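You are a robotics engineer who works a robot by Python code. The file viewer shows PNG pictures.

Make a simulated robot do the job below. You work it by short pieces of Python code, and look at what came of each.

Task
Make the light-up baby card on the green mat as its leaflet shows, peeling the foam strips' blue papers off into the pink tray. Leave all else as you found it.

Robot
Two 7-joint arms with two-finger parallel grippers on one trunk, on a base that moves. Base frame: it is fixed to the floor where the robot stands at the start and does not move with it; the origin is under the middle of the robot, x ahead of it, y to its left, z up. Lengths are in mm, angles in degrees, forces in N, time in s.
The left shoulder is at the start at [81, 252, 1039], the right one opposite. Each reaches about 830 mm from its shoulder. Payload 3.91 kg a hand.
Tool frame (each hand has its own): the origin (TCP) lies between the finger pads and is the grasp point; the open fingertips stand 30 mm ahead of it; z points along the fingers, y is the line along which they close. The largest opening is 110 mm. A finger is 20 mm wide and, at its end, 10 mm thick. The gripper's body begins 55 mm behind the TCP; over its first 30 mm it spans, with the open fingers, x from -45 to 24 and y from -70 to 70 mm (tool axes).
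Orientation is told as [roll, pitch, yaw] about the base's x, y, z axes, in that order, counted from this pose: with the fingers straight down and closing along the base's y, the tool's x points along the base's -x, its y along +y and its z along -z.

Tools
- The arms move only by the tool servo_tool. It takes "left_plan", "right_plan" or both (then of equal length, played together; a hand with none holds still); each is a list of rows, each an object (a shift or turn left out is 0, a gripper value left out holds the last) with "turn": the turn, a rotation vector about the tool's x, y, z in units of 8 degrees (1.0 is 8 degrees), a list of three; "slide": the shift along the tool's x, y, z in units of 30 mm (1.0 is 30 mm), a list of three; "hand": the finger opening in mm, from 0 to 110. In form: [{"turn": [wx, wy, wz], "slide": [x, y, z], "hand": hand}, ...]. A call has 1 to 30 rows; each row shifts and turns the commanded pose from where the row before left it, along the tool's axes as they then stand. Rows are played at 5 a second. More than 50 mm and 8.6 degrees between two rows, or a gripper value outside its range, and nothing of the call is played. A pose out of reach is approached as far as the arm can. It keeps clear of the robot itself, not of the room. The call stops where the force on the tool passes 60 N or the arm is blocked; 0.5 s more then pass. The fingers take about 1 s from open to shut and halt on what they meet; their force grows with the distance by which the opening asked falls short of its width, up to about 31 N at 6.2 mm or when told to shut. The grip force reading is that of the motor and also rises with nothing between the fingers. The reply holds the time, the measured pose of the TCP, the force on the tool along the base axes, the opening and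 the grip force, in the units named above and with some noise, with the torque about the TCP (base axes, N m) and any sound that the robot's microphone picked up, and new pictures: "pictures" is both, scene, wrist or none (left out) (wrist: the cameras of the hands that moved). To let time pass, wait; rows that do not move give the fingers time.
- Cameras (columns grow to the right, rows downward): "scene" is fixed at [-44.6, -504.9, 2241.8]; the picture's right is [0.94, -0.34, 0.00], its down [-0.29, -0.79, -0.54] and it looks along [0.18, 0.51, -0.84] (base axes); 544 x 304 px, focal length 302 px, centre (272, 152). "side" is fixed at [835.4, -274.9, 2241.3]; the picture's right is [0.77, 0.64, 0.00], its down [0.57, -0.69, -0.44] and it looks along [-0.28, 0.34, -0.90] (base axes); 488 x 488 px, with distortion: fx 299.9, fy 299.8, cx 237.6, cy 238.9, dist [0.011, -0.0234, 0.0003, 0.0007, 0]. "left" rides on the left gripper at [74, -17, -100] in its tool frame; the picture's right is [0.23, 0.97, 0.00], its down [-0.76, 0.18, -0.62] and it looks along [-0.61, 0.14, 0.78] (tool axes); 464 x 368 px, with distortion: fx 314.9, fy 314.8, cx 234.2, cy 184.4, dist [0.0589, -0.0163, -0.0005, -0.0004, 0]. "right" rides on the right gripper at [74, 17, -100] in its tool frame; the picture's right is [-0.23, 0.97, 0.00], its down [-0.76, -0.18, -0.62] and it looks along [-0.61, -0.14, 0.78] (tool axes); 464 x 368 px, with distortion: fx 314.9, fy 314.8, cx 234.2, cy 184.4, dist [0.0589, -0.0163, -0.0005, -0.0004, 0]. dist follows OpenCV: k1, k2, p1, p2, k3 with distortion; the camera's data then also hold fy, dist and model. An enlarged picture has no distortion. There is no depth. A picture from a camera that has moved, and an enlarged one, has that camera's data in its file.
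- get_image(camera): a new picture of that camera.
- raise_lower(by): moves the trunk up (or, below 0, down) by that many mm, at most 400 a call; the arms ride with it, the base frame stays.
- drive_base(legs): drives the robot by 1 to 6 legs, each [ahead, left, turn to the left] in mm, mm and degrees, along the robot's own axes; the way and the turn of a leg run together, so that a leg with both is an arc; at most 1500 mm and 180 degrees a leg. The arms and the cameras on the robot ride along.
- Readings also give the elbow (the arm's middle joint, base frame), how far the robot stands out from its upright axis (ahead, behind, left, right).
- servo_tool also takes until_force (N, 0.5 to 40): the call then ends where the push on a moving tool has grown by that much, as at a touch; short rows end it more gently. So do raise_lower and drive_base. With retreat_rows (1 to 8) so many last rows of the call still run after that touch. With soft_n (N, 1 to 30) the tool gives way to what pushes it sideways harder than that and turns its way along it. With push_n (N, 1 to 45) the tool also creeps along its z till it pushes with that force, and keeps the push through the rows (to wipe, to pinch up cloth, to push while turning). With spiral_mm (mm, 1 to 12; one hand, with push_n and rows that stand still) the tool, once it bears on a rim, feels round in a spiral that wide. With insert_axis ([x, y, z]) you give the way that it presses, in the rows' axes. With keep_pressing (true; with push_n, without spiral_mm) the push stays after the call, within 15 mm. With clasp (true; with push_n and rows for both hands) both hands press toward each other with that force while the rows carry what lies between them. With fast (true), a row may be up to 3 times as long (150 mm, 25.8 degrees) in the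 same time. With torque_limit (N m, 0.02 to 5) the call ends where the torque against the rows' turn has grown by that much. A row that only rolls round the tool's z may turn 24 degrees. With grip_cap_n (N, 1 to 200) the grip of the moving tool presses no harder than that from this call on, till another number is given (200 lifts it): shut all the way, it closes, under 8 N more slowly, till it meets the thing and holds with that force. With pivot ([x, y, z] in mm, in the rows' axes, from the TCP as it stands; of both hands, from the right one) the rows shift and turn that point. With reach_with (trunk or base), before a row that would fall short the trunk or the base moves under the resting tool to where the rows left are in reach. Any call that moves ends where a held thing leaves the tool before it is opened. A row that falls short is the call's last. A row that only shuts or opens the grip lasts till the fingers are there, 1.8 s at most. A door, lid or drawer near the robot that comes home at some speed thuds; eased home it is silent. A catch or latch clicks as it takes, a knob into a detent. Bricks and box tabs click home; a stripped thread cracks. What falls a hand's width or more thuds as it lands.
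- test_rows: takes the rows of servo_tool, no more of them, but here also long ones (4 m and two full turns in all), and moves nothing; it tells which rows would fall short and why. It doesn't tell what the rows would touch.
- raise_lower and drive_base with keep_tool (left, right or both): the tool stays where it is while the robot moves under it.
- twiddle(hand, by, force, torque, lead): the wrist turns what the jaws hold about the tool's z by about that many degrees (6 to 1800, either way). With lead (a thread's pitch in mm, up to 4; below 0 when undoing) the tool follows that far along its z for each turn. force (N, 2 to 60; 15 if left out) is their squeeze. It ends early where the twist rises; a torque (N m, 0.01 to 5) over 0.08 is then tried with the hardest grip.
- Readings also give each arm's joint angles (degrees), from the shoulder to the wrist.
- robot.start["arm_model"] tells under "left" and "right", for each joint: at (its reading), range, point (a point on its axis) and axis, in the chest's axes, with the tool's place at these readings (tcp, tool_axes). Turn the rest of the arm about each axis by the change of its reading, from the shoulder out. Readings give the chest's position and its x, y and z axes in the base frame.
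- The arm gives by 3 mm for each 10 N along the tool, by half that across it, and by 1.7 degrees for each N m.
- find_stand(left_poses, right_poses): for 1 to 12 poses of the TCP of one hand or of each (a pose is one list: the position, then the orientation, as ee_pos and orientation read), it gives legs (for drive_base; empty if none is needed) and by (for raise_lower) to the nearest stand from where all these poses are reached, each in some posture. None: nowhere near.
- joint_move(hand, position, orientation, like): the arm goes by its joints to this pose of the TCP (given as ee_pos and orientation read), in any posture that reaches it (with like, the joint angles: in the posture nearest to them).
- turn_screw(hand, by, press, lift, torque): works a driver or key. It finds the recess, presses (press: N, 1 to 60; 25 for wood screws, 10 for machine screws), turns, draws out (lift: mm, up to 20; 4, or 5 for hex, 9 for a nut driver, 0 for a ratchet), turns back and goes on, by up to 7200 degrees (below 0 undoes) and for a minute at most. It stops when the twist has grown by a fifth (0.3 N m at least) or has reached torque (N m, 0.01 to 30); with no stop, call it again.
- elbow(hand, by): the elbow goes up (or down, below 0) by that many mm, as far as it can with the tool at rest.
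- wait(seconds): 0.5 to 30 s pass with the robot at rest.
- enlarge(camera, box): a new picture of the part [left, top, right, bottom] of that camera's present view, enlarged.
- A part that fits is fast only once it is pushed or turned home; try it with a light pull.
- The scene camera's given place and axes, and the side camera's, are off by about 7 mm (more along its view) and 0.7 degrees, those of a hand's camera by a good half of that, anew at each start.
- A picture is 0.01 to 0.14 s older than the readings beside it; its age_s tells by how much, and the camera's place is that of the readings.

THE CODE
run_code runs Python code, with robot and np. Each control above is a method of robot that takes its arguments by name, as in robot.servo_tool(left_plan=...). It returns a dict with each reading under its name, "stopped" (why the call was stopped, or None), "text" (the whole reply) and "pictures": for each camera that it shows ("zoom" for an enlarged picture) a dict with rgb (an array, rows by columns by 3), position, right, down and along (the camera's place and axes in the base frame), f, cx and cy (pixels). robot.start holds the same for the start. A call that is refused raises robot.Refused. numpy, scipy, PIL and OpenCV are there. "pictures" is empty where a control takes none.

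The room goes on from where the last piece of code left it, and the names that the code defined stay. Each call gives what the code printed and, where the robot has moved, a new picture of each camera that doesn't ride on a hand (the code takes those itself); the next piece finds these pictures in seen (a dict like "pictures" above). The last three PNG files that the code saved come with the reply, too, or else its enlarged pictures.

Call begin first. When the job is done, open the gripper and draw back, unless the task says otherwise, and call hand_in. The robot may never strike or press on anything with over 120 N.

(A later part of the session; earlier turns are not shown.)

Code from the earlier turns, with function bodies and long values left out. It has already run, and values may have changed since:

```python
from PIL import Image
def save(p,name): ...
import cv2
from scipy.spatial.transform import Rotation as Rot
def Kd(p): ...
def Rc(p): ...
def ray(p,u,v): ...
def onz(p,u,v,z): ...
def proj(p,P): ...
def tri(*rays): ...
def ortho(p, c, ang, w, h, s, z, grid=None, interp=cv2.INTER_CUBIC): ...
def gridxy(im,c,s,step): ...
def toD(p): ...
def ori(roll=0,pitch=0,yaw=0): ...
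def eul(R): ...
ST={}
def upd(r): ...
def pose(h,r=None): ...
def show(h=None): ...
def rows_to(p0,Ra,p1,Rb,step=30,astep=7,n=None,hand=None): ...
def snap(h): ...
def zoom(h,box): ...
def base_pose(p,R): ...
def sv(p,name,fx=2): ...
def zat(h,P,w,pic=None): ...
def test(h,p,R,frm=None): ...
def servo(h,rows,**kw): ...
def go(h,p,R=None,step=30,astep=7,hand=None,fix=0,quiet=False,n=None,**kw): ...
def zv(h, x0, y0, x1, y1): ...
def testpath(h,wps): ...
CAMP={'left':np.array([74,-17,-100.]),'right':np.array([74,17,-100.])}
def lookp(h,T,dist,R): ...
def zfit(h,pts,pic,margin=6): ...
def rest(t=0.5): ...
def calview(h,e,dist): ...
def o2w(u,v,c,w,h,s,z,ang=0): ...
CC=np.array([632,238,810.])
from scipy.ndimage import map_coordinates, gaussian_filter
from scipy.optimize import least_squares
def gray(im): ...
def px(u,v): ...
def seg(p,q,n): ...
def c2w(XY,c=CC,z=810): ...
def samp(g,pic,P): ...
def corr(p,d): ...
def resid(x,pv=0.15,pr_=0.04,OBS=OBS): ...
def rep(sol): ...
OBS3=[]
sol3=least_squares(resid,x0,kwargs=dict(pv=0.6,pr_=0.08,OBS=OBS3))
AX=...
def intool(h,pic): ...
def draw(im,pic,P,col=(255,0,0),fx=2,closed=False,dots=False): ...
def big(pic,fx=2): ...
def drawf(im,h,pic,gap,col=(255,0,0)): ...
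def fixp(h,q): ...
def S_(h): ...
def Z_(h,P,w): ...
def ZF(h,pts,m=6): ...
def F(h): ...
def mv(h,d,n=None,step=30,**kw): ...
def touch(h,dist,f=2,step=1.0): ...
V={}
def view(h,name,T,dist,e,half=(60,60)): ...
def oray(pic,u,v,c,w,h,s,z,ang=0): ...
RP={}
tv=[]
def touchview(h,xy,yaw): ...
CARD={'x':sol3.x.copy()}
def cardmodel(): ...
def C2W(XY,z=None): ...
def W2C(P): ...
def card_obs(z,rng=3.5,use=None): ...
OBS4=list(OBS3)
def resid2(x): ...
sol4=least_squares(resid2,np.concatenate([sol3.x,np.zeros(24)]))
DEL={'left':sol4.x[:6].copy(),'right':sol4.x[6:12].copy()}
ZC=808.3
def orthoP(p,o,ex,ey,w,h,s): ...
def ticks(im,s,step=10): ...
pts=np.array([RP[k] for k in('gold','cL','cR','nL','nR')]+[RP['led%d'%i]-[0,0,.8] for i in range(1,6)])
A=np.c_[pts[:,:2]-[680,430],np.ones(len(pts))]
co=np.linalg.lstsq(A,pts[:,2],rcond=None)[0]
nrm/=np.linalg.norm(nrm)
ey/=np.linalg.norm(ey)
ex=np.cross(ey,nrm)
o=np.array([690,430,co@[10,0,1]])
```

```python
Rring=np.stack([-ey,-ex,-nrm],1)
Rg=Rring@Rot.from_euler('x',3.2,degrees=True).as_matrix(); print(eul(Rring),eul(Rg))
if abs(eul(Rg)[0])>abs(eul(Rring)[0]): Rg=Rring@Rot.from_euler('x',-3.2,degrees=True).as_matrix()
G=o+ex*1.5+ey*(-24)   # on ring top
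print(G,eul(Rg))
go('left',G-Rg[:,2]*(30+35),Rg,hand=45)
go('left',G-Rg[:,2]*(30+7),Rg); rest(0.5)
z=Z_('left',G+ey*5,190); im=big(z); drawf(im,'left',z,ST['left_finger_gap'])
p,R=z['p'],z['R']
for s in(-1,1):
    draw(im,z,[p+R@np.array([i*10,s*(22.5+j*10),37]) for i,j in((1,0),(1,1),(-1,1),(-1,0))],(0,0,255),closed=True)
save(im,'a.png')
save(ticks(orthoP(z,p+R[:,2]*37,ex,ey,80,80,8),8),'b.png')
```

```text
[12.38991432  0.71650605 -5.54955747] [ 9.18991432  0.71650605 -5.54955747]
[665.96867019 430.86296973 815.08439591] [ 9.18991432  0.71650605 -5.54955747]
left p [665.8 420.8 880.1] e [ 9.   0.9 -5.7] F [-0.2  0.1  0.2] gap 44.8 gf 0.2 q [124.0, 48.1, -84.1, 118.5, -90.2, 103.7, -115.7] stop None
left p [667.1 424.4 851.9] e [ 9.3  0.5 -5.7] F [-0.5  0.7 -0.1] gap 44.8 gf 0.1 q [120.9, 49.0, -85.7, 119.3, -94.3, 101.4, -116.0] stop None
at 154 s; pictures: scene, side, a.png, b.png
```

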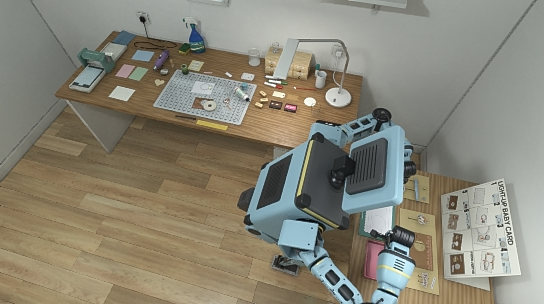

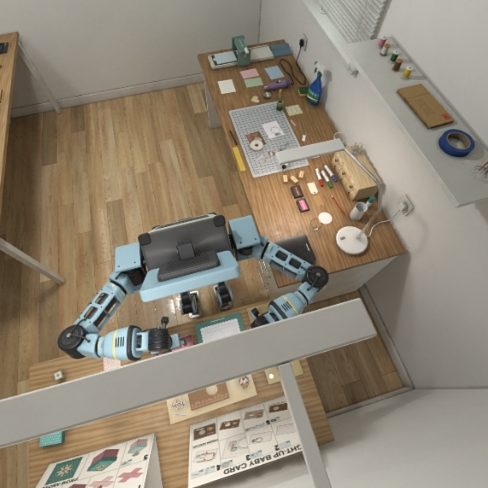

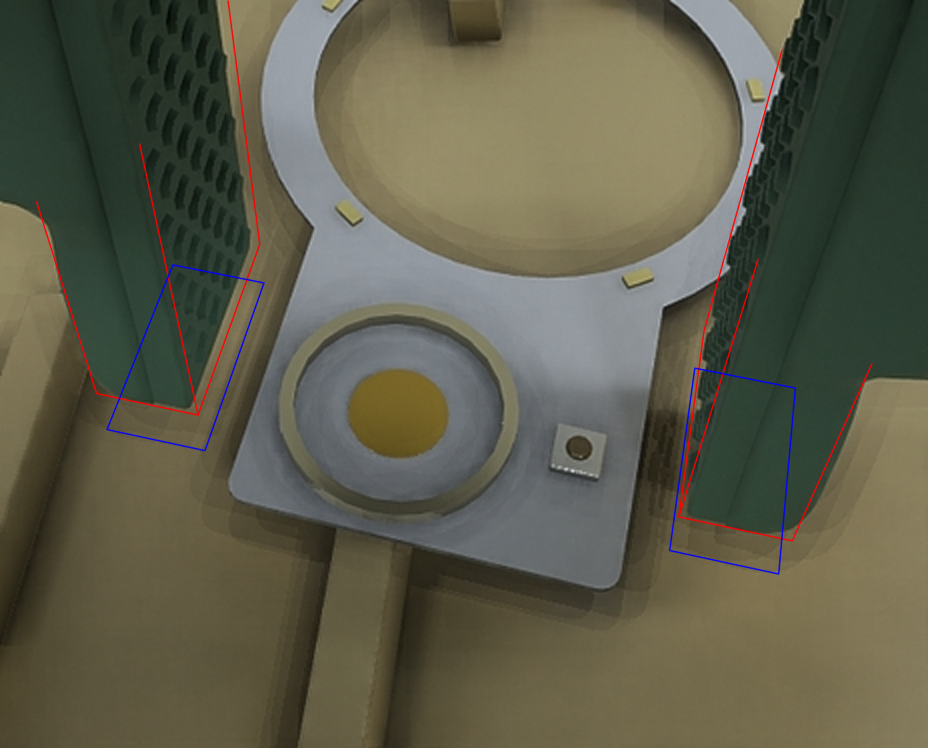

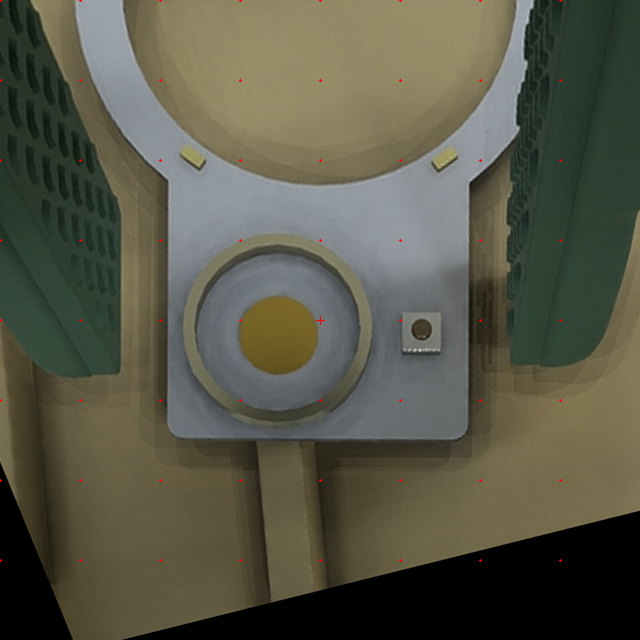

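```python
def mt(h,d,n=None,step=30,**kw):
    d=np.array(d,float); n=n or max(1,int(np.ceil(np.linalg.norm(d)/step)))
    return servo(h,[{'slide':list(map(float,d/n/30))} for i in range(n)],**kw)
r=mt('left',[0,0,12],n=24,until_force=1.5); print(r['stopped']); rest(0.5); show('left')
p,R=pose('left'); print('tip below ring top',(G-(p+R[:,2]*30))@nrm)
z=Z_('left',G+ey*5,190); sv(z,'a.png')
print('tip below ring top',(G-(z['p']+z['R'][:,2]*30))@nrm)
```

```text
stopped in row 22 (left hand): the force on the tool changed by as much as was asked; the commanded pose now lies on the row's line, as far along as the tool got
left p [665.8 424.8 840.8] e [ 9.3  0.4 -5.7] F [-0.6  0.8  0.3] gap 44.8 gf 0.1 q [119.8, 49.1, -86.3, 119.3, -95.7, 100.4, -116.0] stop None
tip below ring top 3.5466608167377287
tip below ring top 3.3777864034780327
at 160 s; pictures: scene, side, a.png
```

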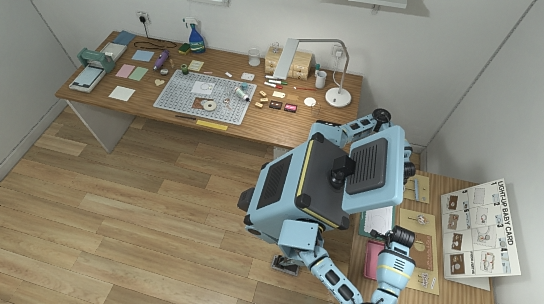

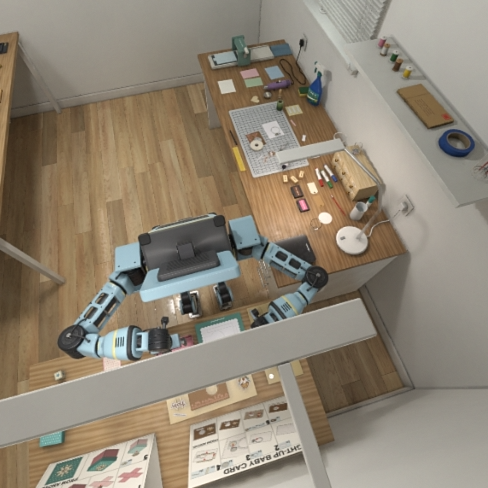

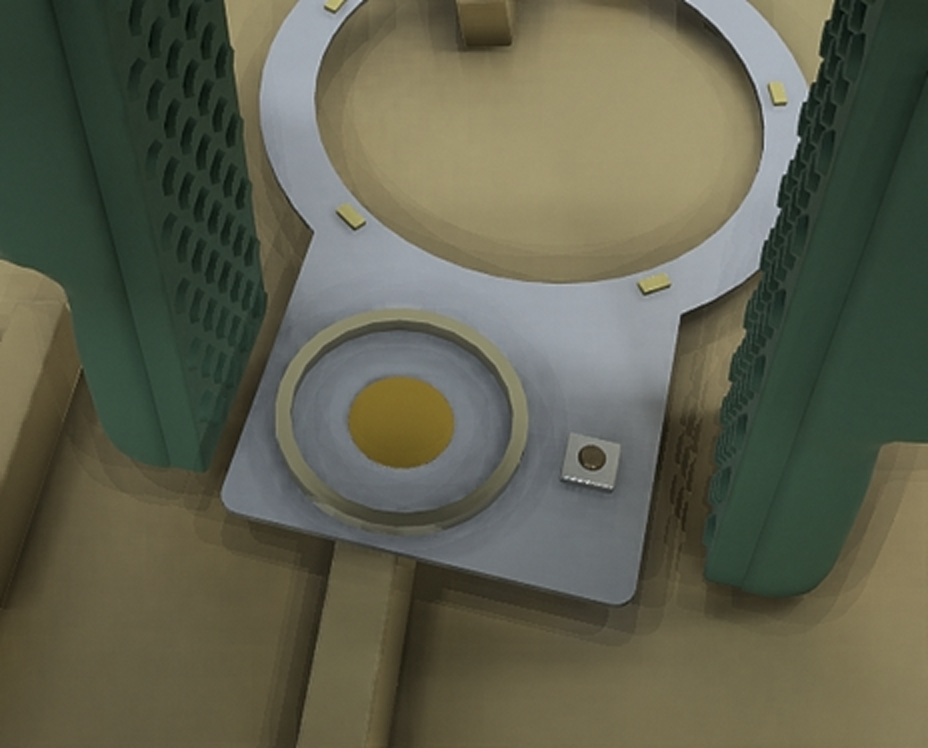

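```python
mt('left',[0,1.2,-0.4]); 
r=servo('left',[{'hand':30},{'hand':30}],grip_cap_n=8); rest(0.7); show('left')
z=Z_('left',G+ey*5,190); sv(z,'a.png')
mv('left',[0,0,20],n=5); rest(0.5); show('left')
z=Z_('left',G+ey*15+[0,0,20],210); sv(z,'b.png')
```

```text
left p [666.6 426.6 842.5] e [ 9.3  0.4 -5.7] F [ 0.4  0.6 -0.1] gap 36.7 gf 7.5 q [119.9, 49.3, -86.2, 119.3, -95.6, 100.5, -116.2] stop None
left p [665.8 426.1 861.7] e [ 9.3  0.4 -5.6] F [ 0.1 -0.1  0.3] gap 36.7 gf 8.0 q [121.6, 49.3, -84.6, 119.3, -93.2, 102.5, -116.3] stop None
at 164 s; pictures: scene, side, a.png, b.png
```

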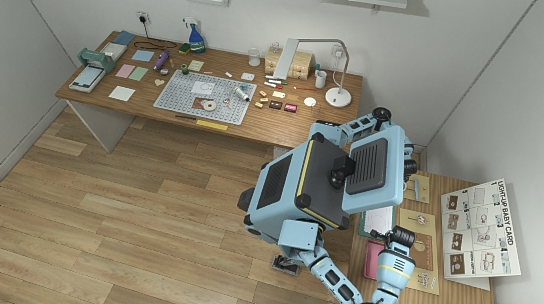

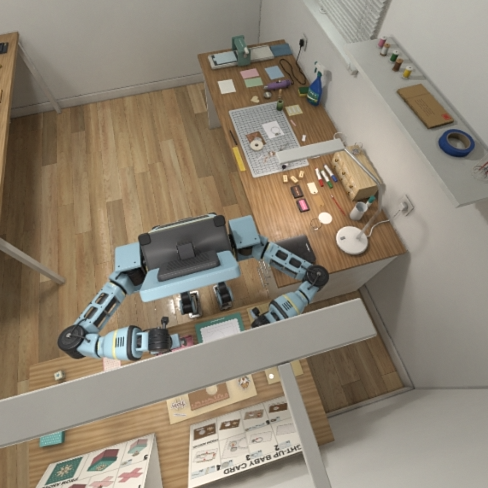

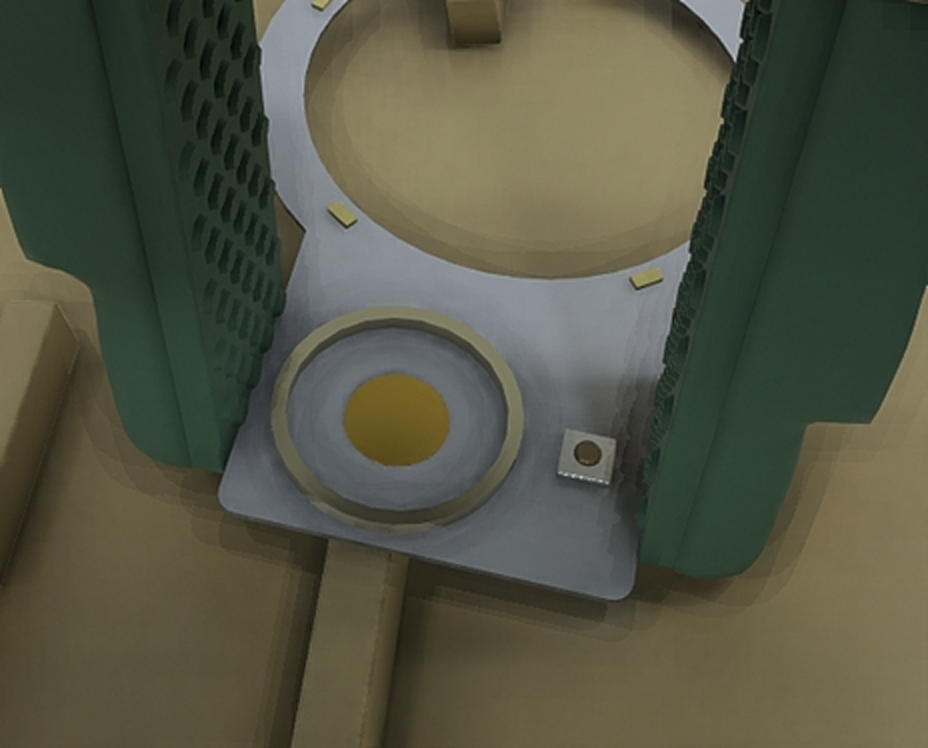

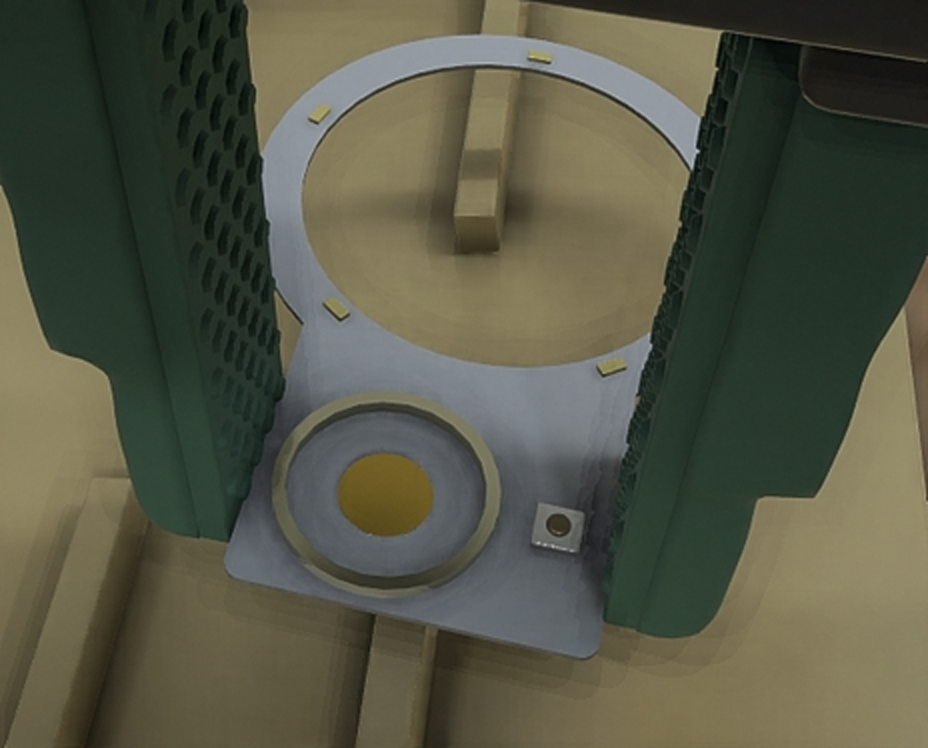

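```python
def card_reg(z,use=None,rng=3.0):
    xn,ti,P,N=card_obs(z,rng,use)
    def f(v):
        q=corr(z,v); r=xn@Rc(q); W=q['position']+r*((ZC-q['position'][2])/r[:,2])[:,None]
        return np.concatenate([((W2C(W)-P)*N).sum(1)/0.15,v/np.array([.6,.6,.6,.08,.08,.08])*1.5])
    s=least_squares(f,np.zeros(6),loss='soft_l1'); q=corr(z,s.x); t=intool(z['h'],{}); Rt=Rc(q).T@Rc(t); q['R']=Rt; q['p']=q['position']-Rt@t['position']
    print('reg n',len(ti),sorted(set(ti.tolist())),'d',(q['p']-z['p']).round(2),s.x[3:].round(2),'res',(np.median(abs(s.fun))*.15).round(3)); return q
CY=CARD['x'][13]   # card yaw
mv('left',[0,0,40])
T=C2W([67.9,-13.38])
go('left',T+[0,0,30+50],ori(0,0,90+CY),step=20,astep=5)
go('left',T+[0,0,30+6],ori(0,0,90+CY),step=12); rest(0.6)
z=fixp('left',zoom('left',[60,20,400,290])); zr=card_reg(z); im=big(z)
for p_,q_,_ in cardmodel()[3]: draw(im,zr,C2W([p_,q_]))
save(im,'a.png'); print(zr['p'],eul(zr['R']),W2C(zr['p']))
z2=Z_('left',T+[0,15,8],210)
def ring_in_tool(z2,zc=27.3,tilt=3.2):
    q=intool('left',z2); t=np.radians(tilt)
    return ticks(orthoP(q,[-25,0,zc],np.array([0,-np.cos(t),np.sin(t)]),np.array([-1.,0,0]),80,110,8),8)
save(ring_in_tool(z2),'b.png')
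```

```text
STOP stopped in row 4 (left hand): the held thing left the tool; the commanded pose is now the measured one
left p [661.4 401.6 900.3] e [ 8.4 -0.3  4. ] F [-0.8 -0.1 -0.2] gap 31.0 gf 0.0 q [127.9, 45.3, -84.9, 118.0, -86.0, 103.9, -103.1] stop stopped in row 4 (left hand): the held thing left the tool; the commanded pose is now the measured one
left p [618.2 173.2 842.4] e [-1.   2.7 88.8] F [-7.2 19.2 -2.3] gap 31.1 gf 0.2 q [125.3, 13.7, -92.0, 110.6, -90.5, 85.3, 5.8] stop None
reg n 91 [0, 1, 3, 4, 5, 7, 12, 13, 14, 15] d [0.26 0.58 0.04] [-0.    0.01 -0.01] res 0.038
[618.01792103 173.86532286 842.3287459 ] [-1.11534536  3.08167828 88.88879155] [ 64.22362667 -13.56764982]
at 171 s; pictures: scene, side, a.png, b.png
```

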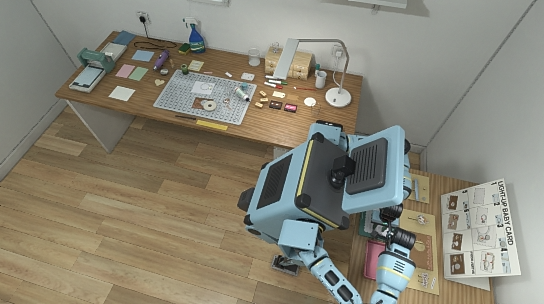

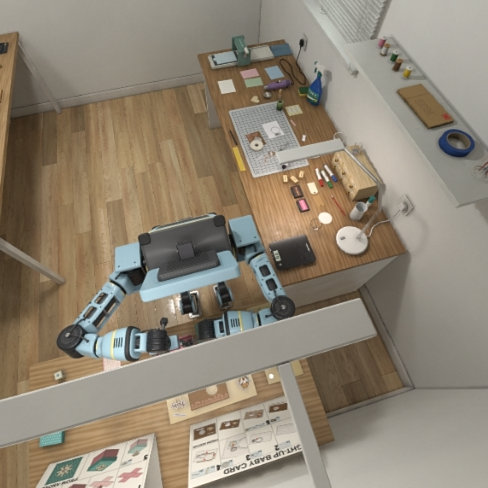

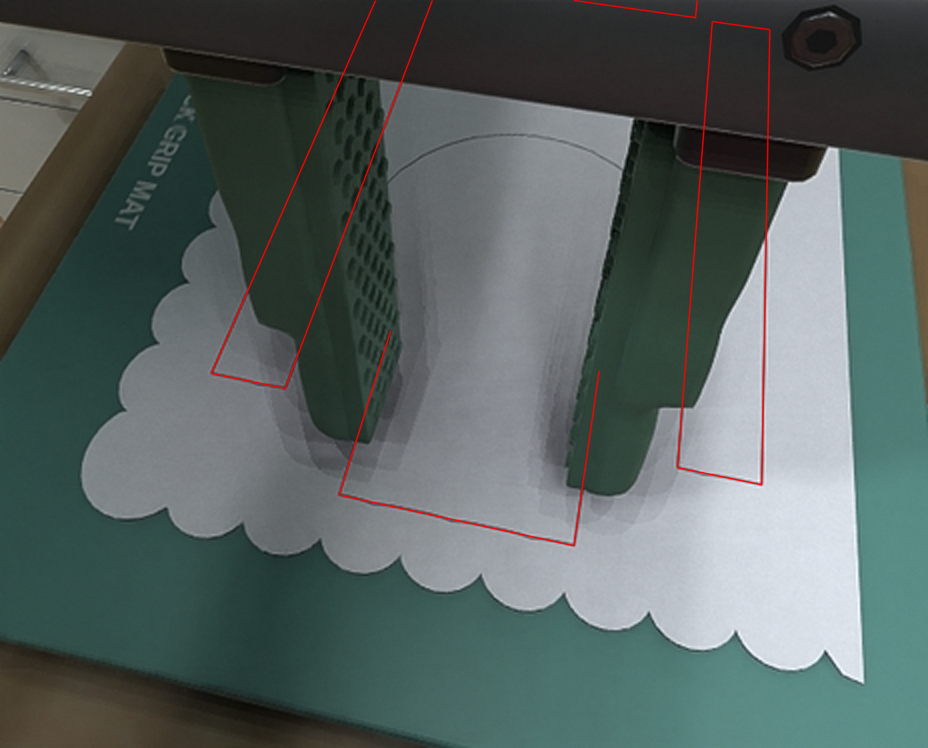

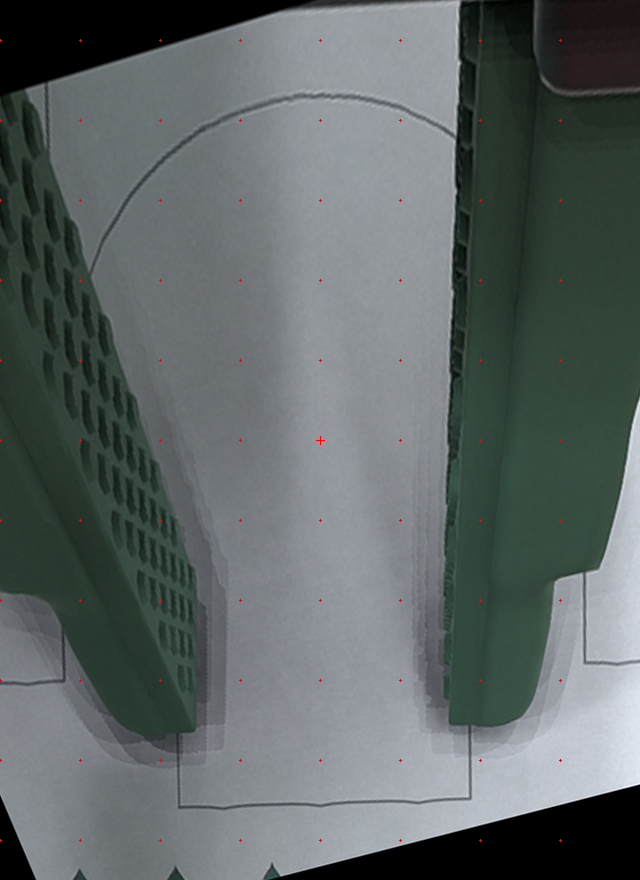

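```python
show()
mv('left',[0,30,8],n=3); rest(0.5); show()
class Halt(Exception): pass
def go(h,p,R=None,step=30,astep=7,hand=None,quiet=False,n=None,**kw):
    p0,Ra=pose(h); R=Ra if R is None else R
    rows=rows_to(p0,Ra,p,R,step,astep,hand=hand,n=n)
    for i in range(0,len(rows),30):
        r=servo(h,rows[i:i+30],**kw)
        if r['stopped']: show(h); raise Halt(r['stopped'])
    if not quiet: show(h)
    if np.linalg.norm(F(h))>6: raise Halt('force %s'%F(h))
    return r
go('right',[620,-90,950],ori())
go('left',[620,260,930],ori(0,0,60),hand=100)
go('left',[640,400,940],ori(0,0,0)); rest()
s=S_('left'); sv(s,'a.png')
```

```text
left p [618.2 173.1 842.4] e [-1.2  3.1 88.8] F [-6.7 19.2 -2.3] gap 31.1 gf 0.1 q [125.2, 13.9, -91.9, 110.7, -90.7, 85.1, 5.9] stop None
right p [621.7  14.5 950.8] e [ 0.2 -0.1 -1.4] F [  6.1 -19.7   1.6] gap 106.8 gf 0.0 q [139.0, 45.6, -87.1, 123.4, -73.5, 95.4, -99.7] stop None
left p [619.6 200.4 851.6] e [ 0.  -0.5 89.9] F [-0.5 -0.3 -0.4] gap 31.1 gf 0.1 q [126.7, 16.4, -91.7, 111.9, -87.8, 88.6, 5.4] stop None
right p [620.1  18.4 951. ] e [-0.1 -0.1 -0.1] F [0.1 0.3 0.5] gap 109.8 gf 0.0 q [139.1, 44.7, -87.1, 123.6, -73.4, 95.2, -100.0] stop None
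right p [621.3 -88.1 948.4] e [ 0.   0.  -0.1] F [-0.2  0.7 -1.1] gap 109.8 gf 0.1 q [138.2, 63.2, -86.3, 125.5, -74.9, 99.5, -116.3] stop None
left p [619.5 258.  930.5] e [-0.1 -0.1 59.7] F [-0.3  0.4 -0.2] gap 99.6 gf 0.2 q [133.5, 26.8, -83.9, 117.2, -77.7, 95.3, -28.8] stop None
left p [639.7 401.  939.9] e [0.  0.3 0.1] F [-0.3  0.3 -0.1] gap 99.6 gf 0.2 q [130.6, 50.5, -79.4, 121.9, -77.7, 101.0, -106.9] stop None
at 178 s; pictures: scene, side, a.png
```

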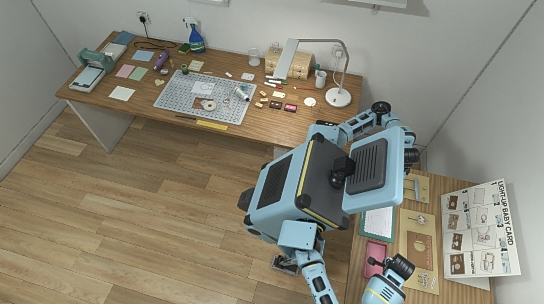

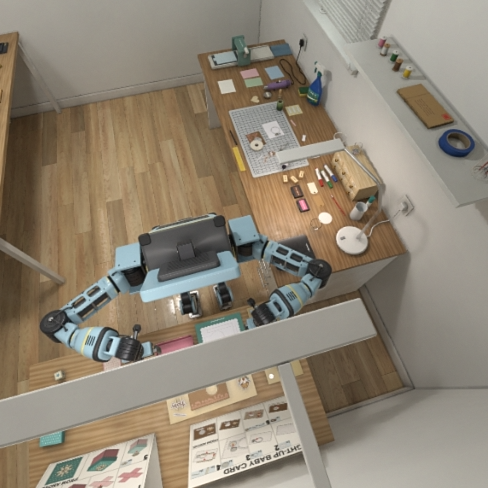

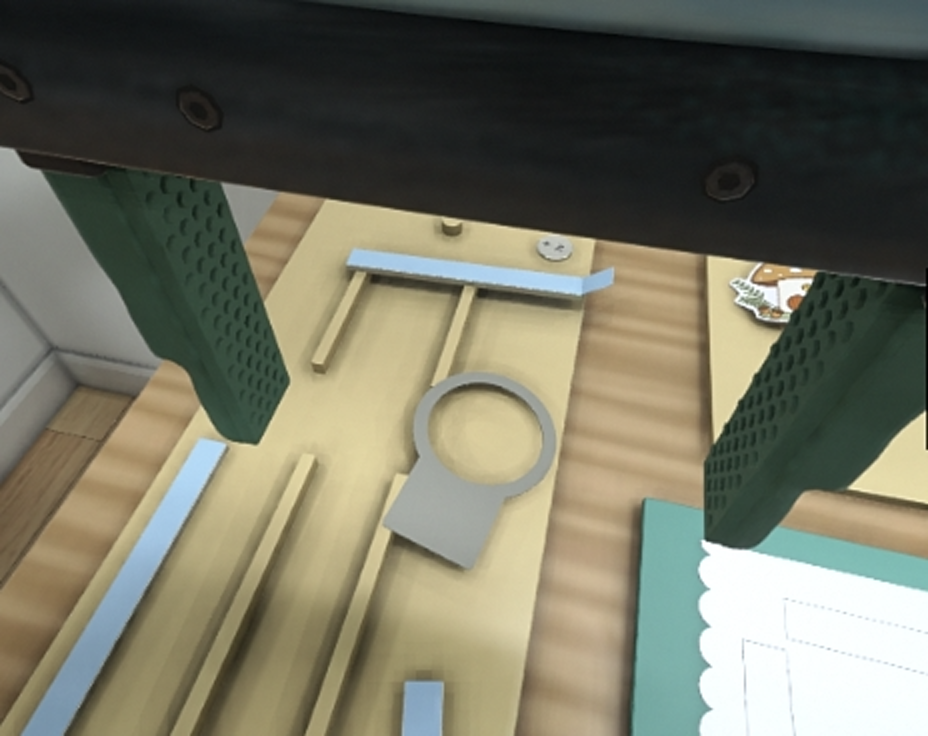

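```python
import os,glob
print(sorted(os.listdir('.'))[-20:])
view('left','rA',[690,418,812],200,(0,0,0),(50,35))
view('left','rB',[690,418,812],200,(0,0,100),(50,35))
O=([690,418],90,120,6,812)
save(np.hstack([ticks(ortho(V[k][1],O[0],0,*O[1:]),6) for k in('rA','rB')]),'a.png')
sv(V['rB'][1],'b.png')
```

```text
['.link', '.mark', '.new', '.shown', 'a.png', 'b.png', 'c.png', 'now.json', 'pics', 'printed.txt']
left p [680.9 414.5 893. ] e [0.  0.2 0.2] F [-0.3 -0.2  1.4] gap 99.6 gf 0.0 q [124.6, 50.5, -83.1, 115.2, -86.0, 96.7, -114.8] stop None
left p [693.3 409.3 892. ] e [  0.   -0.1 100.1] F [-0.5 -0.3  0.4] gap 99.6 gf 0.1 q [126.9, 48.6, -85.2, 112.4, -85.4, 95.8, -15.8] stop None
at 183 s; pictures: scene, side, a.png, b.png
```

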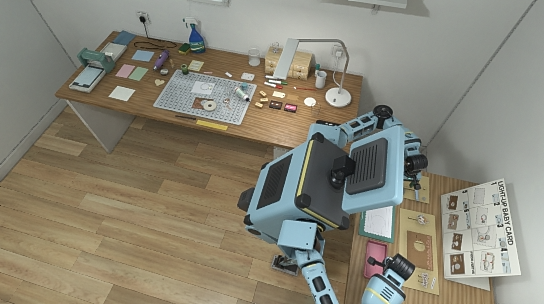

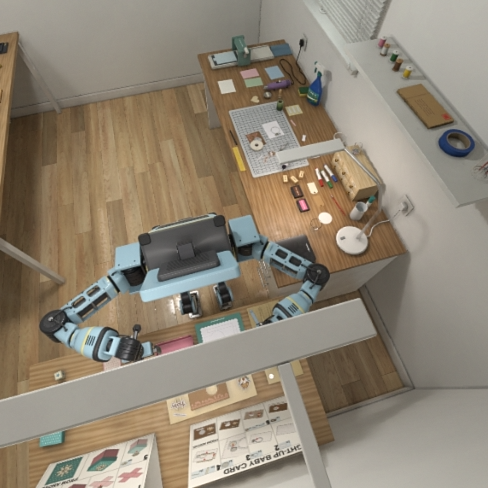

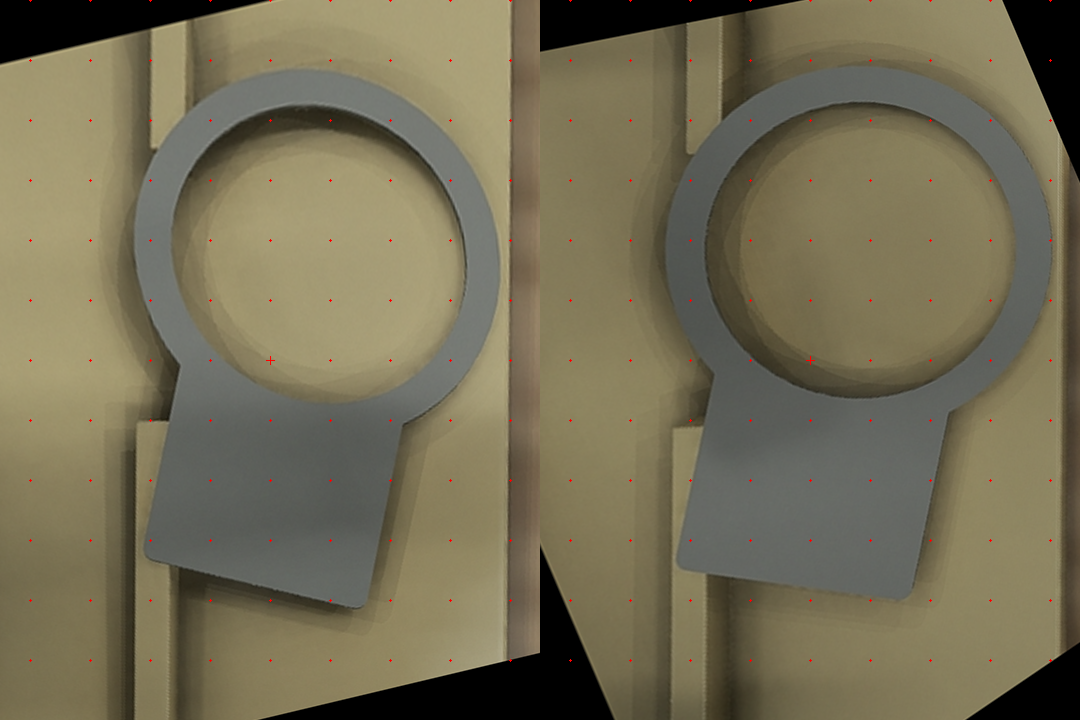

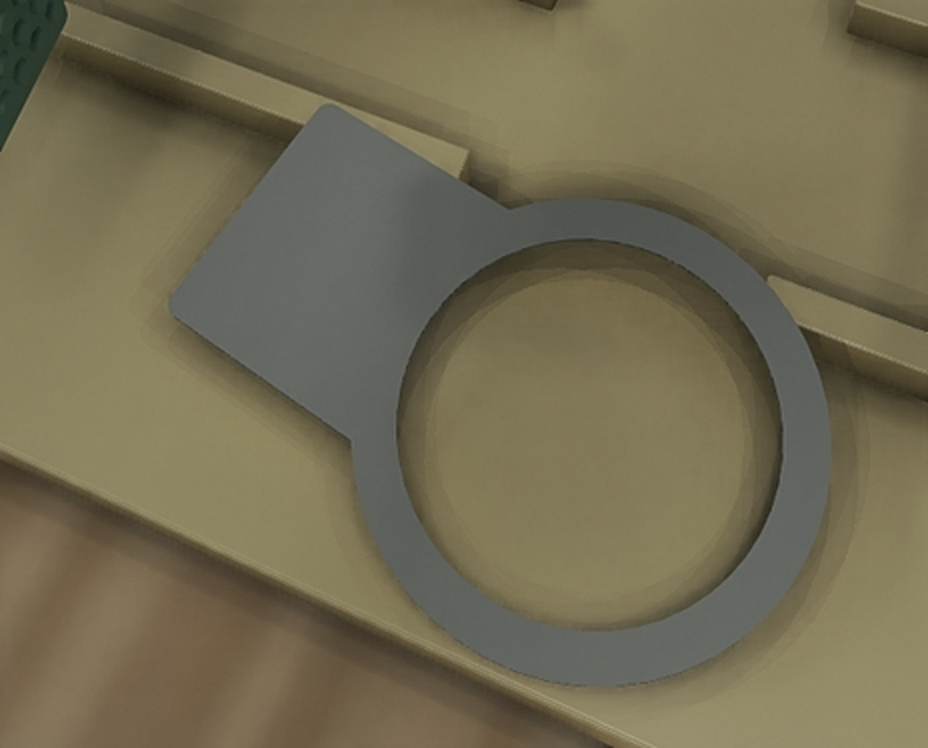

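```python
fs=sorted(glob.glob('pics/*zoom*')); print(fs[-12:])
for f in fs[-8:]:
    if f.endswith('png'): print(f,Image.open(f).info)
```

```text
['pics/294_zoom.json', 'pics/294_zoom.png', 'pics/298_zoom.json', 'pics/298_zoom.png', 'pics/304_zoom.json', 'pics/304_zoom.png', 'pics/306_zoom.json', 'pics/306_zoom.png', 'pics/321_zoom.json', 'pics/321_zoom.png', 'pics/327_zoom.json', 'pics/327_zoom.png']
pics/304_zoom.png {}
pics/306_zoom.png {}
pics/321_zoom.png {}
pics/327_zoom.png {}
at 183 s; pictures: none, as the robot has not moved
```

```python
import json
fs=sorted(glob.glob('pics/*zoom.png')); print(fs[-8:]); print(open('pics/294_zoom.json').read())
def load(f):
    d=json.load(open(f[:-3]+'json')); d['rgb']=np.array(Image.open(f).convert('RGB')); return d
ims=[ring_in_tool(load(f)) for f in fs[-7:-4]]
save(np.hstack([i[:,80:560] for i in ims]),'a.png')
```

```text
['pics/283_zoom.png', 'pics/288_zoom.png', 'pics/294_zoom.png', 'pics/298_zoom.png', 'pics/304_zoom.png', 'pics/306_zoom.png', 'pics/321_zoom.png', 'pics/327_zoom.png']
{"position": [713.7, -9.8, 937.9], "right": [0.4563, 0.8753, 0.1598], "down": [0.6291, -0.4443, 0.6378], "along": [0.6293, -0.1906, -0.7534], "f": 773.8, "cx": 261.5, "cy": 266.2, "age_s": 0.037}
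at 183 s; pictures: a.png
```

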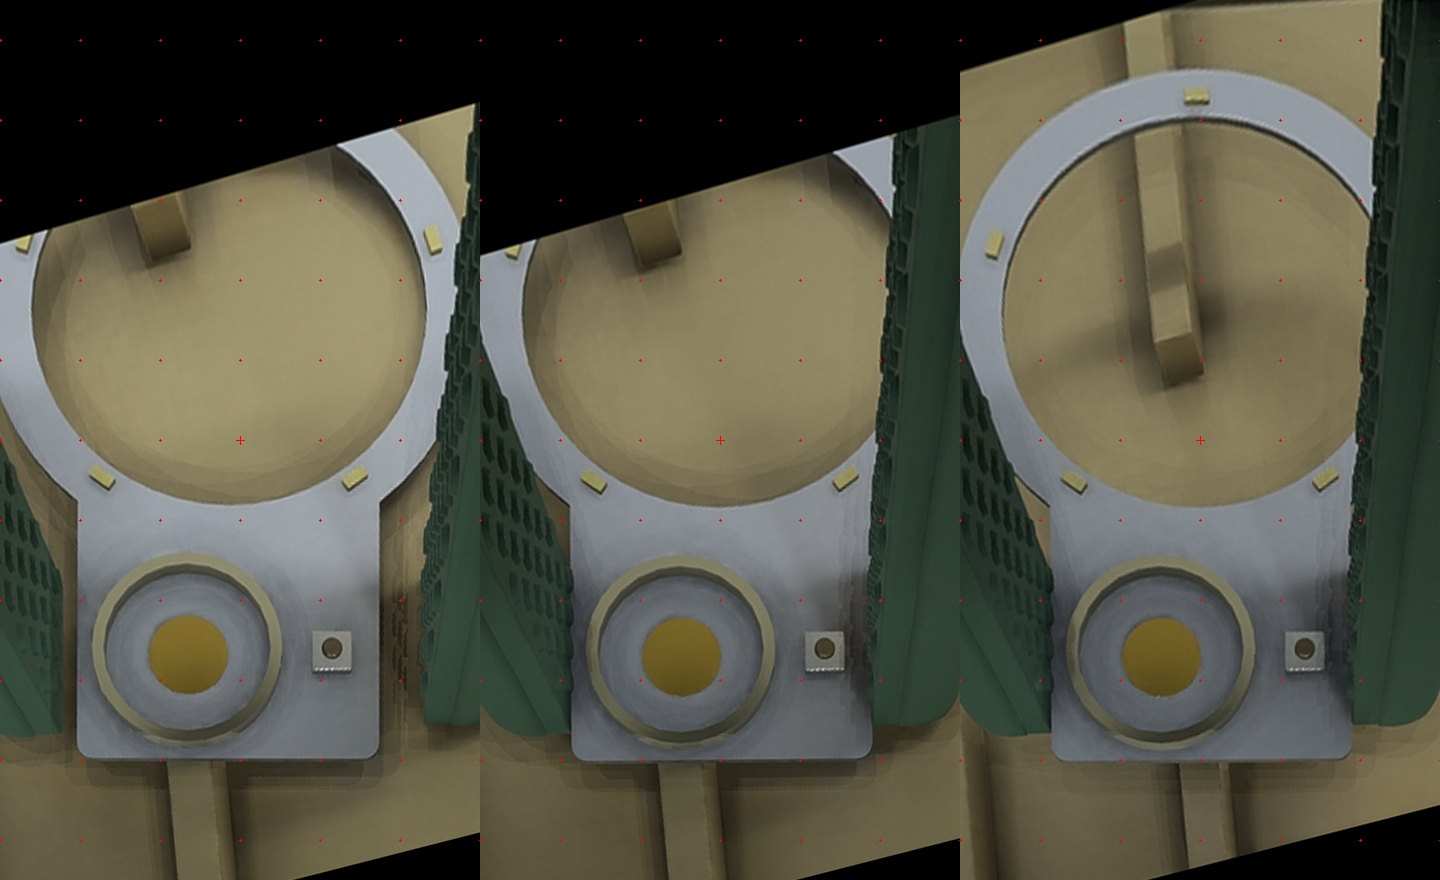

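```python
def ringmodel(ro=30.65,ri=24.7,w=18.85,L=56.5):
    P=[];N=[]
    t=np.radians(np.linspace(-48,228,60)); n=np.stack([np.cos(t),np.sin(t)],1); P.append(ro*n);N.append(n)
    t=np.radians(np.linspace(0,354,60)); n=np.stack([np.cos(t),np.sin(t)],1); P.append(ri*n);N.append(-n)
    for s in(-1,1):
        y=np.linspace(-27,-L+3,14); P.append(np.stack([y*0+s*w,y],1)); N.append(np.tile([s,0],(14,1)))
    x=np.linspace(-w+3,w-3,16); P.append(np.stack([x,x*0-L],1)); N.append(np.tile([0,-1],(16,1)))
    P=np.vstack(P);N=np.vstack(N).astype(float); return np.c_[P,np.zeros(len(P))],np.c_[N,np.zeros(len(N))]
def isfinger(rgb):
    r,g,b=[rgb[...,i].astype(float) for i in range(3)]; return ((g>r*1.18)&(g>b*1.03)&(g<125))|(rgb.max(2)<38)
def fit_edges(pics,P,N,o,R,rngs=(3,1.5,0.8,0.6),prior=(5,5,5,8,8,8),thr=6,chan=None,mask=True,quiet=False):
    o0=np.array(o,float);R0_=R.copy(); v=np.zeros(6)
    def pz(v): return o0+R0_@v[:3], R0_@Rot.from_rotvec(np.radians(v[3:])).as_matrix()
    pre=[]
    for pc in pics:
        im=pc['rgb'].astype(np.float32); ch=[chan(im)] if chan else [im[...,i] for i in range(3)]
        pre.append(([gaussian_filter(c,0.7) for c in ch],cv2.dilate(isfinger(pc['rgb']).astype(np.uint8),np.ones((3,3))).astype(float)*mask))
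    for rg in rngs:
        o,R=pz(v); obs=[]; t=np.arange(-rg,rg+.01,.05)
        for pc,(chs,bad) in zip(pics,pre):
            W=(P[:,None]+N[:,None]*t[None,:,None])@R.T+o
            pr=np.stack([samp(c,pc,W) for c in chs],-1); ok=~np.isnan(pr).any((1,2))&(np.nan_to_num(samp(bad,pc,W)).max(1)<.1); pr=np.nan_to_num(pr)
            g=np.gradient(gaussian_filter(pr,(0,1.5,0)),axis=1)/.05
            g=-g[...,0] if chan else np.linalg.norm(g,axis=2)
            j=(g*np.exp(-(t/rg)**2*.4)).argmax(1); ok&=(g.max(1)>thr)&(j>1)&(j<len(t)-2)
            E=W[np.arange(len(P)),j]; d=E-pc['position']; obs.append((pc['position'],d[ok],ok))
        def f(v):
            o,R=pz(v); out=[]
            for c,d,ok in obs:
                cl=(c-o)@R; dl=d@R; X=cl+dl*((P[ok,2]-cl[2])/dl[:,2])[:,None]; out.append(((X-P[ok])*N[ok]).sum(1)/0.15)
            return np.concatenate(out+[v/np.array(prior)])
        s=least_squares(f,v,loss='cauchy'); v=s.x
    o,R=pz(v)
    if not quiet: print('fit n',[int(k.sum()) for _,_,k in obs],'res',(np.median(abs(s.fun))*.15).round(3),'v',v.round(2))
    return o,R
def overlay(pc,P,o,R):
    im=big(pc); draw(im,pc,P@R.T+o,dots=True); return im
RM=ringmodel()
def frame(yaw,roll=0,pitch=0):  # part frame: y axis at heading yaw, z up
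    return Rot.from_euler('z',yaw-90,degrees=True).as_matrix()@Rot.from_euler('yx',[roll,pitch],degrees=True).as_matrix()
pics=[V['rA'][1],V['rB'][1]]
bl=lambda im: im[...,2]/(im[...,0]+10)*200
ro,rR=fit_edges(pics,*RM,[708,410,813],frame(-11,7),chan=bl)
print(ro,rR)
for k,q in {'far':[0,30.65,0],'tab':[0,-56.5,0],'right':[30.65,0,0],'left':[-30.65,0,0],'cL':[-18.85,-56.5,0],'cR':[18.85,-56.5,0]}.items(): print(k,(ro+rR@q).round(1))
save(np.hstack([overlay(p,RM[0],ro,rR) for p in pics]),'a.png')
```

```text
fit n [163, 164] res 0.062 v [ 0.73  0.19 -1.73 -1.1   1.92 -0.46]
[708.08351021 409.45493657 811.19686607] [[-0.19671361  0.98040116 -0.01083125]
 [-0.96812934 -0.1959742  -0.15594771]
 [-0.15501396 -0.02019099  0.98770593]]
far [738.1 403.4 810.6]
tab [652.7 420.5 812.3]
right [702.1 379.8 806.4]
left [714.1 439.1 815.9]
cL [656.4 438.8 815.3]
cR [649.  402.3 809.4]
at 183 s; pictures: a.png
```

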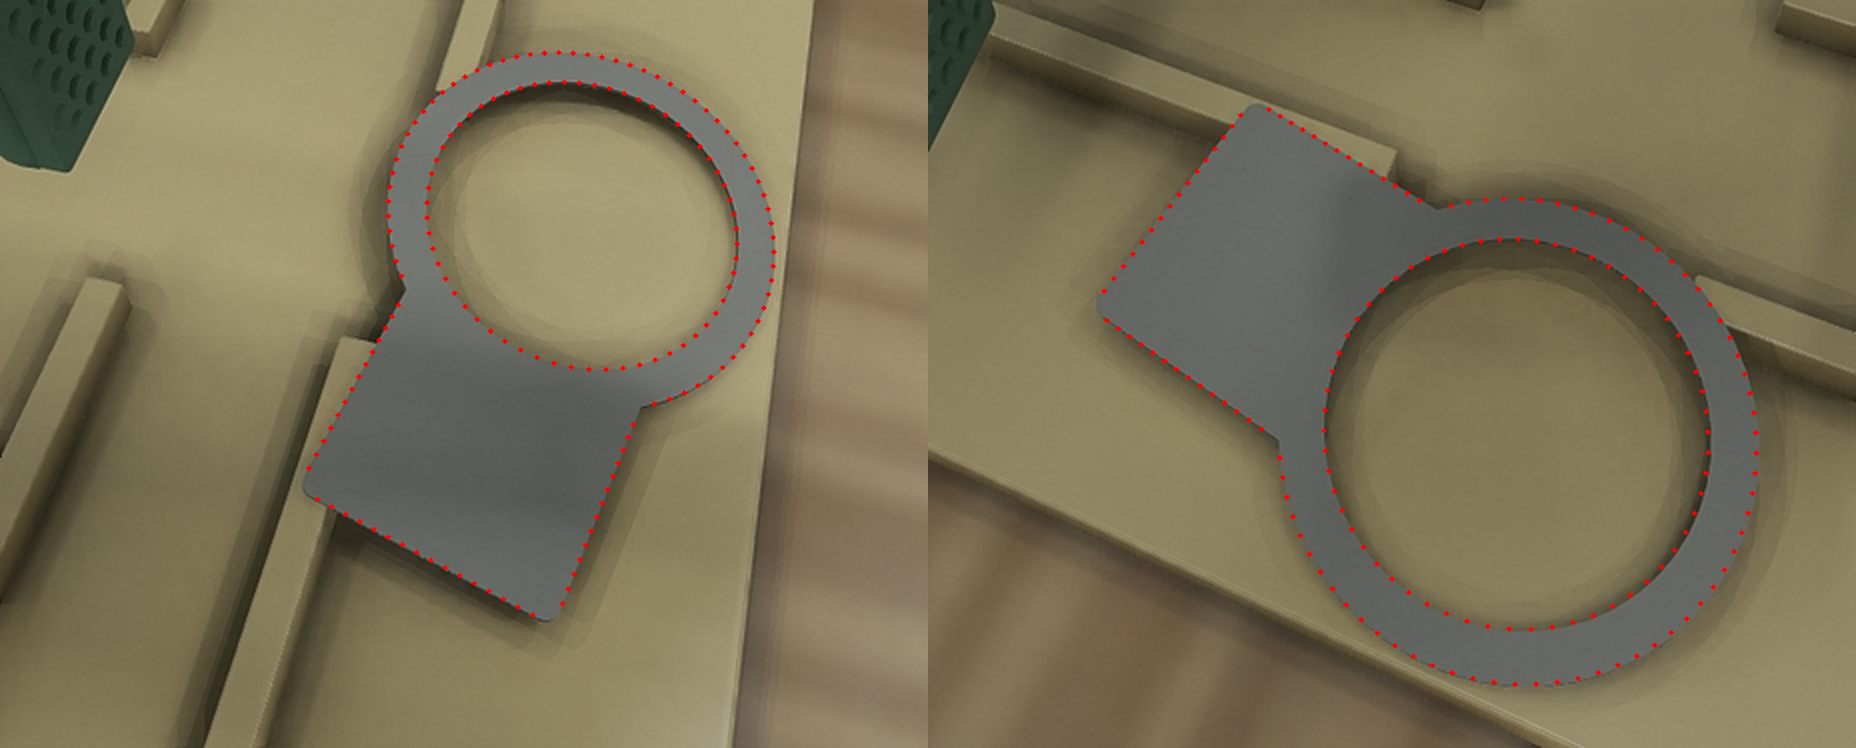

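```python
yv=-rR[:,1]; zv_=np.array([0,0,-1.]); zv_-=yv*(zv_@yv); zv_/=np.linalg.norm(zv_); Rg=np.stack([np.cross(yv,zv_),yv,zv_],1); print(eul(Rg))
G=ro+rR@[2.5,(30.65-56.5)/2,0]; print(G)
RL=np.array([[0,0,1.],[-1,0,0],[0,-1,0]]).T; RRh=np.array([[1.,0,0],[0,0,-1],[0,1,0]]).T
print(np.linalg.det(RL),np.linalg.det(RRh))
H=np.array([680,390,925.])
print(testpath('left',[(G+[0,0,30],Rg),(H+[0,40,0],RL)]))
print(testpath('right',[([640,50,950],ori(0,0,-90)),([640,100,950],ori(0,0,-179)),([650,250,925],RRh),(H+[-30,-26,0],RRh)]))
print(testpath('right',[([640,50,950],ori(0,0,-90)),([640,100,950],ori(0,0,-179)),([650,250,925],RRh),(H+[-30,-26,0],RRh),([640,250,930],RRh),([620,170,900],ori(0,0,-90))]))
```

```text
[ 1.15693705  0.         78.69602623]
[694.92004116 409.56757969 811.0702997 ]
1.0 1.0
every row is in reach
every row is in reach
every row is in reach
at 183 s; pictures: scene, side
```

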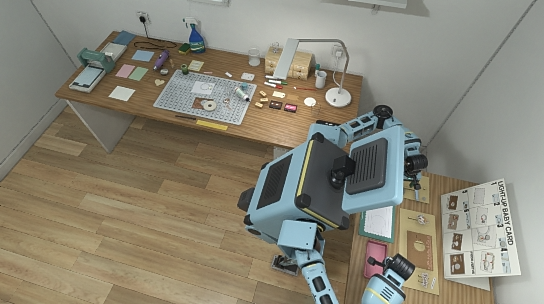

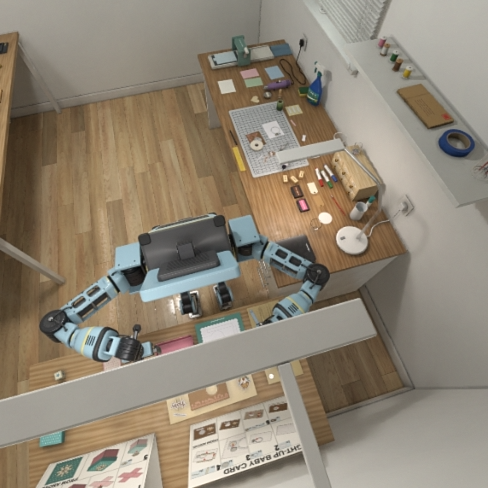

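```python
go('right',[640,0,950],ori(0,0,-90),hand=48)
go('right',[640,40,950],ori(0,0,-179))
go('right',[650,170,935],RRh); print(ST['right_elbow'])
go('left',G-Rg[:,2]*(30+25),Rg,hand=95)
go('left',G-Rg[:,2]*(30+8),Rg); rest(0.5)
z=fixp('left',zoom('left',[70,50,400,290])); o2,R2_=fit_edges([z],*RM,ro,rR,chan=bl)
im=overlay(z,RM[0],o2,R2_); p,R=z['p'],z['R']
for s in(-1,1):
    draw(im,z,[p+R@np.array([i*10,s*(47.5+j*10),38]) for i,j in((1,0),(1,1),(-1,1),(-1,0))],(0,0,255),closed=True)
save(im,'a.png')
for k,q in {'far':[0,30.65,0],'tab':[0,-56.5,0]}.items(): print(k,((o2+R2_@q-p)@R).round(2))
print((R.T@R2_).round(3))
```

```text
right p [639.8  -0.9 950.5] e [ -0.3   0.2 -89.9] F [-0.2 -0.3  0.8] gap 48.4 gf 0.0 q [147.8, 46.7, -98.1, 120.3, -70.9, 90.0, -17.7] stop None
right p [639.1  39.7 951.7] e [   0.2    0.1 -179.2] F [ 0.3  0.5 -0.8] gap 48.4 gf 0.0 q [151.5, 39.3, -102.5, 118.7, -68.9, 85.1, 75.2] stop None
right p [650.4 169.3 933.8] e [ -90.1    0.2 -179.9] F [-0.3 -0.2  0.5] gap 48.4 gf 0.1 q [87.9, 46.7, -66.0, 118.9, -39.5, 25.9, 18.5] stop None
[244.1, -521.3, 904.9]
left p [697.  409.3 867.2] e [ 0.8  0.  78.9] F [ 1.1 -0.3  0.1] gap 96.8 gf 0.1 q [123.2, 48.3, -85.9, 111.6, -88.2, 94.0, -37.7] stop None
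left p [695.2 408.8 850. ] e [ 1.3 -0.1 78.6] F [-0.1  0.7 -0.3] gap 95.9 gf 0.1 q [121.3, 48.3, -86.8, 111.8, -89.9, 92.8, -37.9] stop None
fit n [151] res 0.048 v [ 0.35  1.17  1.94 -0.06 -0.79 -0.05]
far [ -2.24 -45.47  36.86]
tab [-2.08 41.68 36.97]
[[ 0.99  -0.002  0.141]
 [-0.002 -1.     0.001]
 [ 0.14  -0.001 -0.99 ]]
at 195 s; pictures: scene, side, a.png
```

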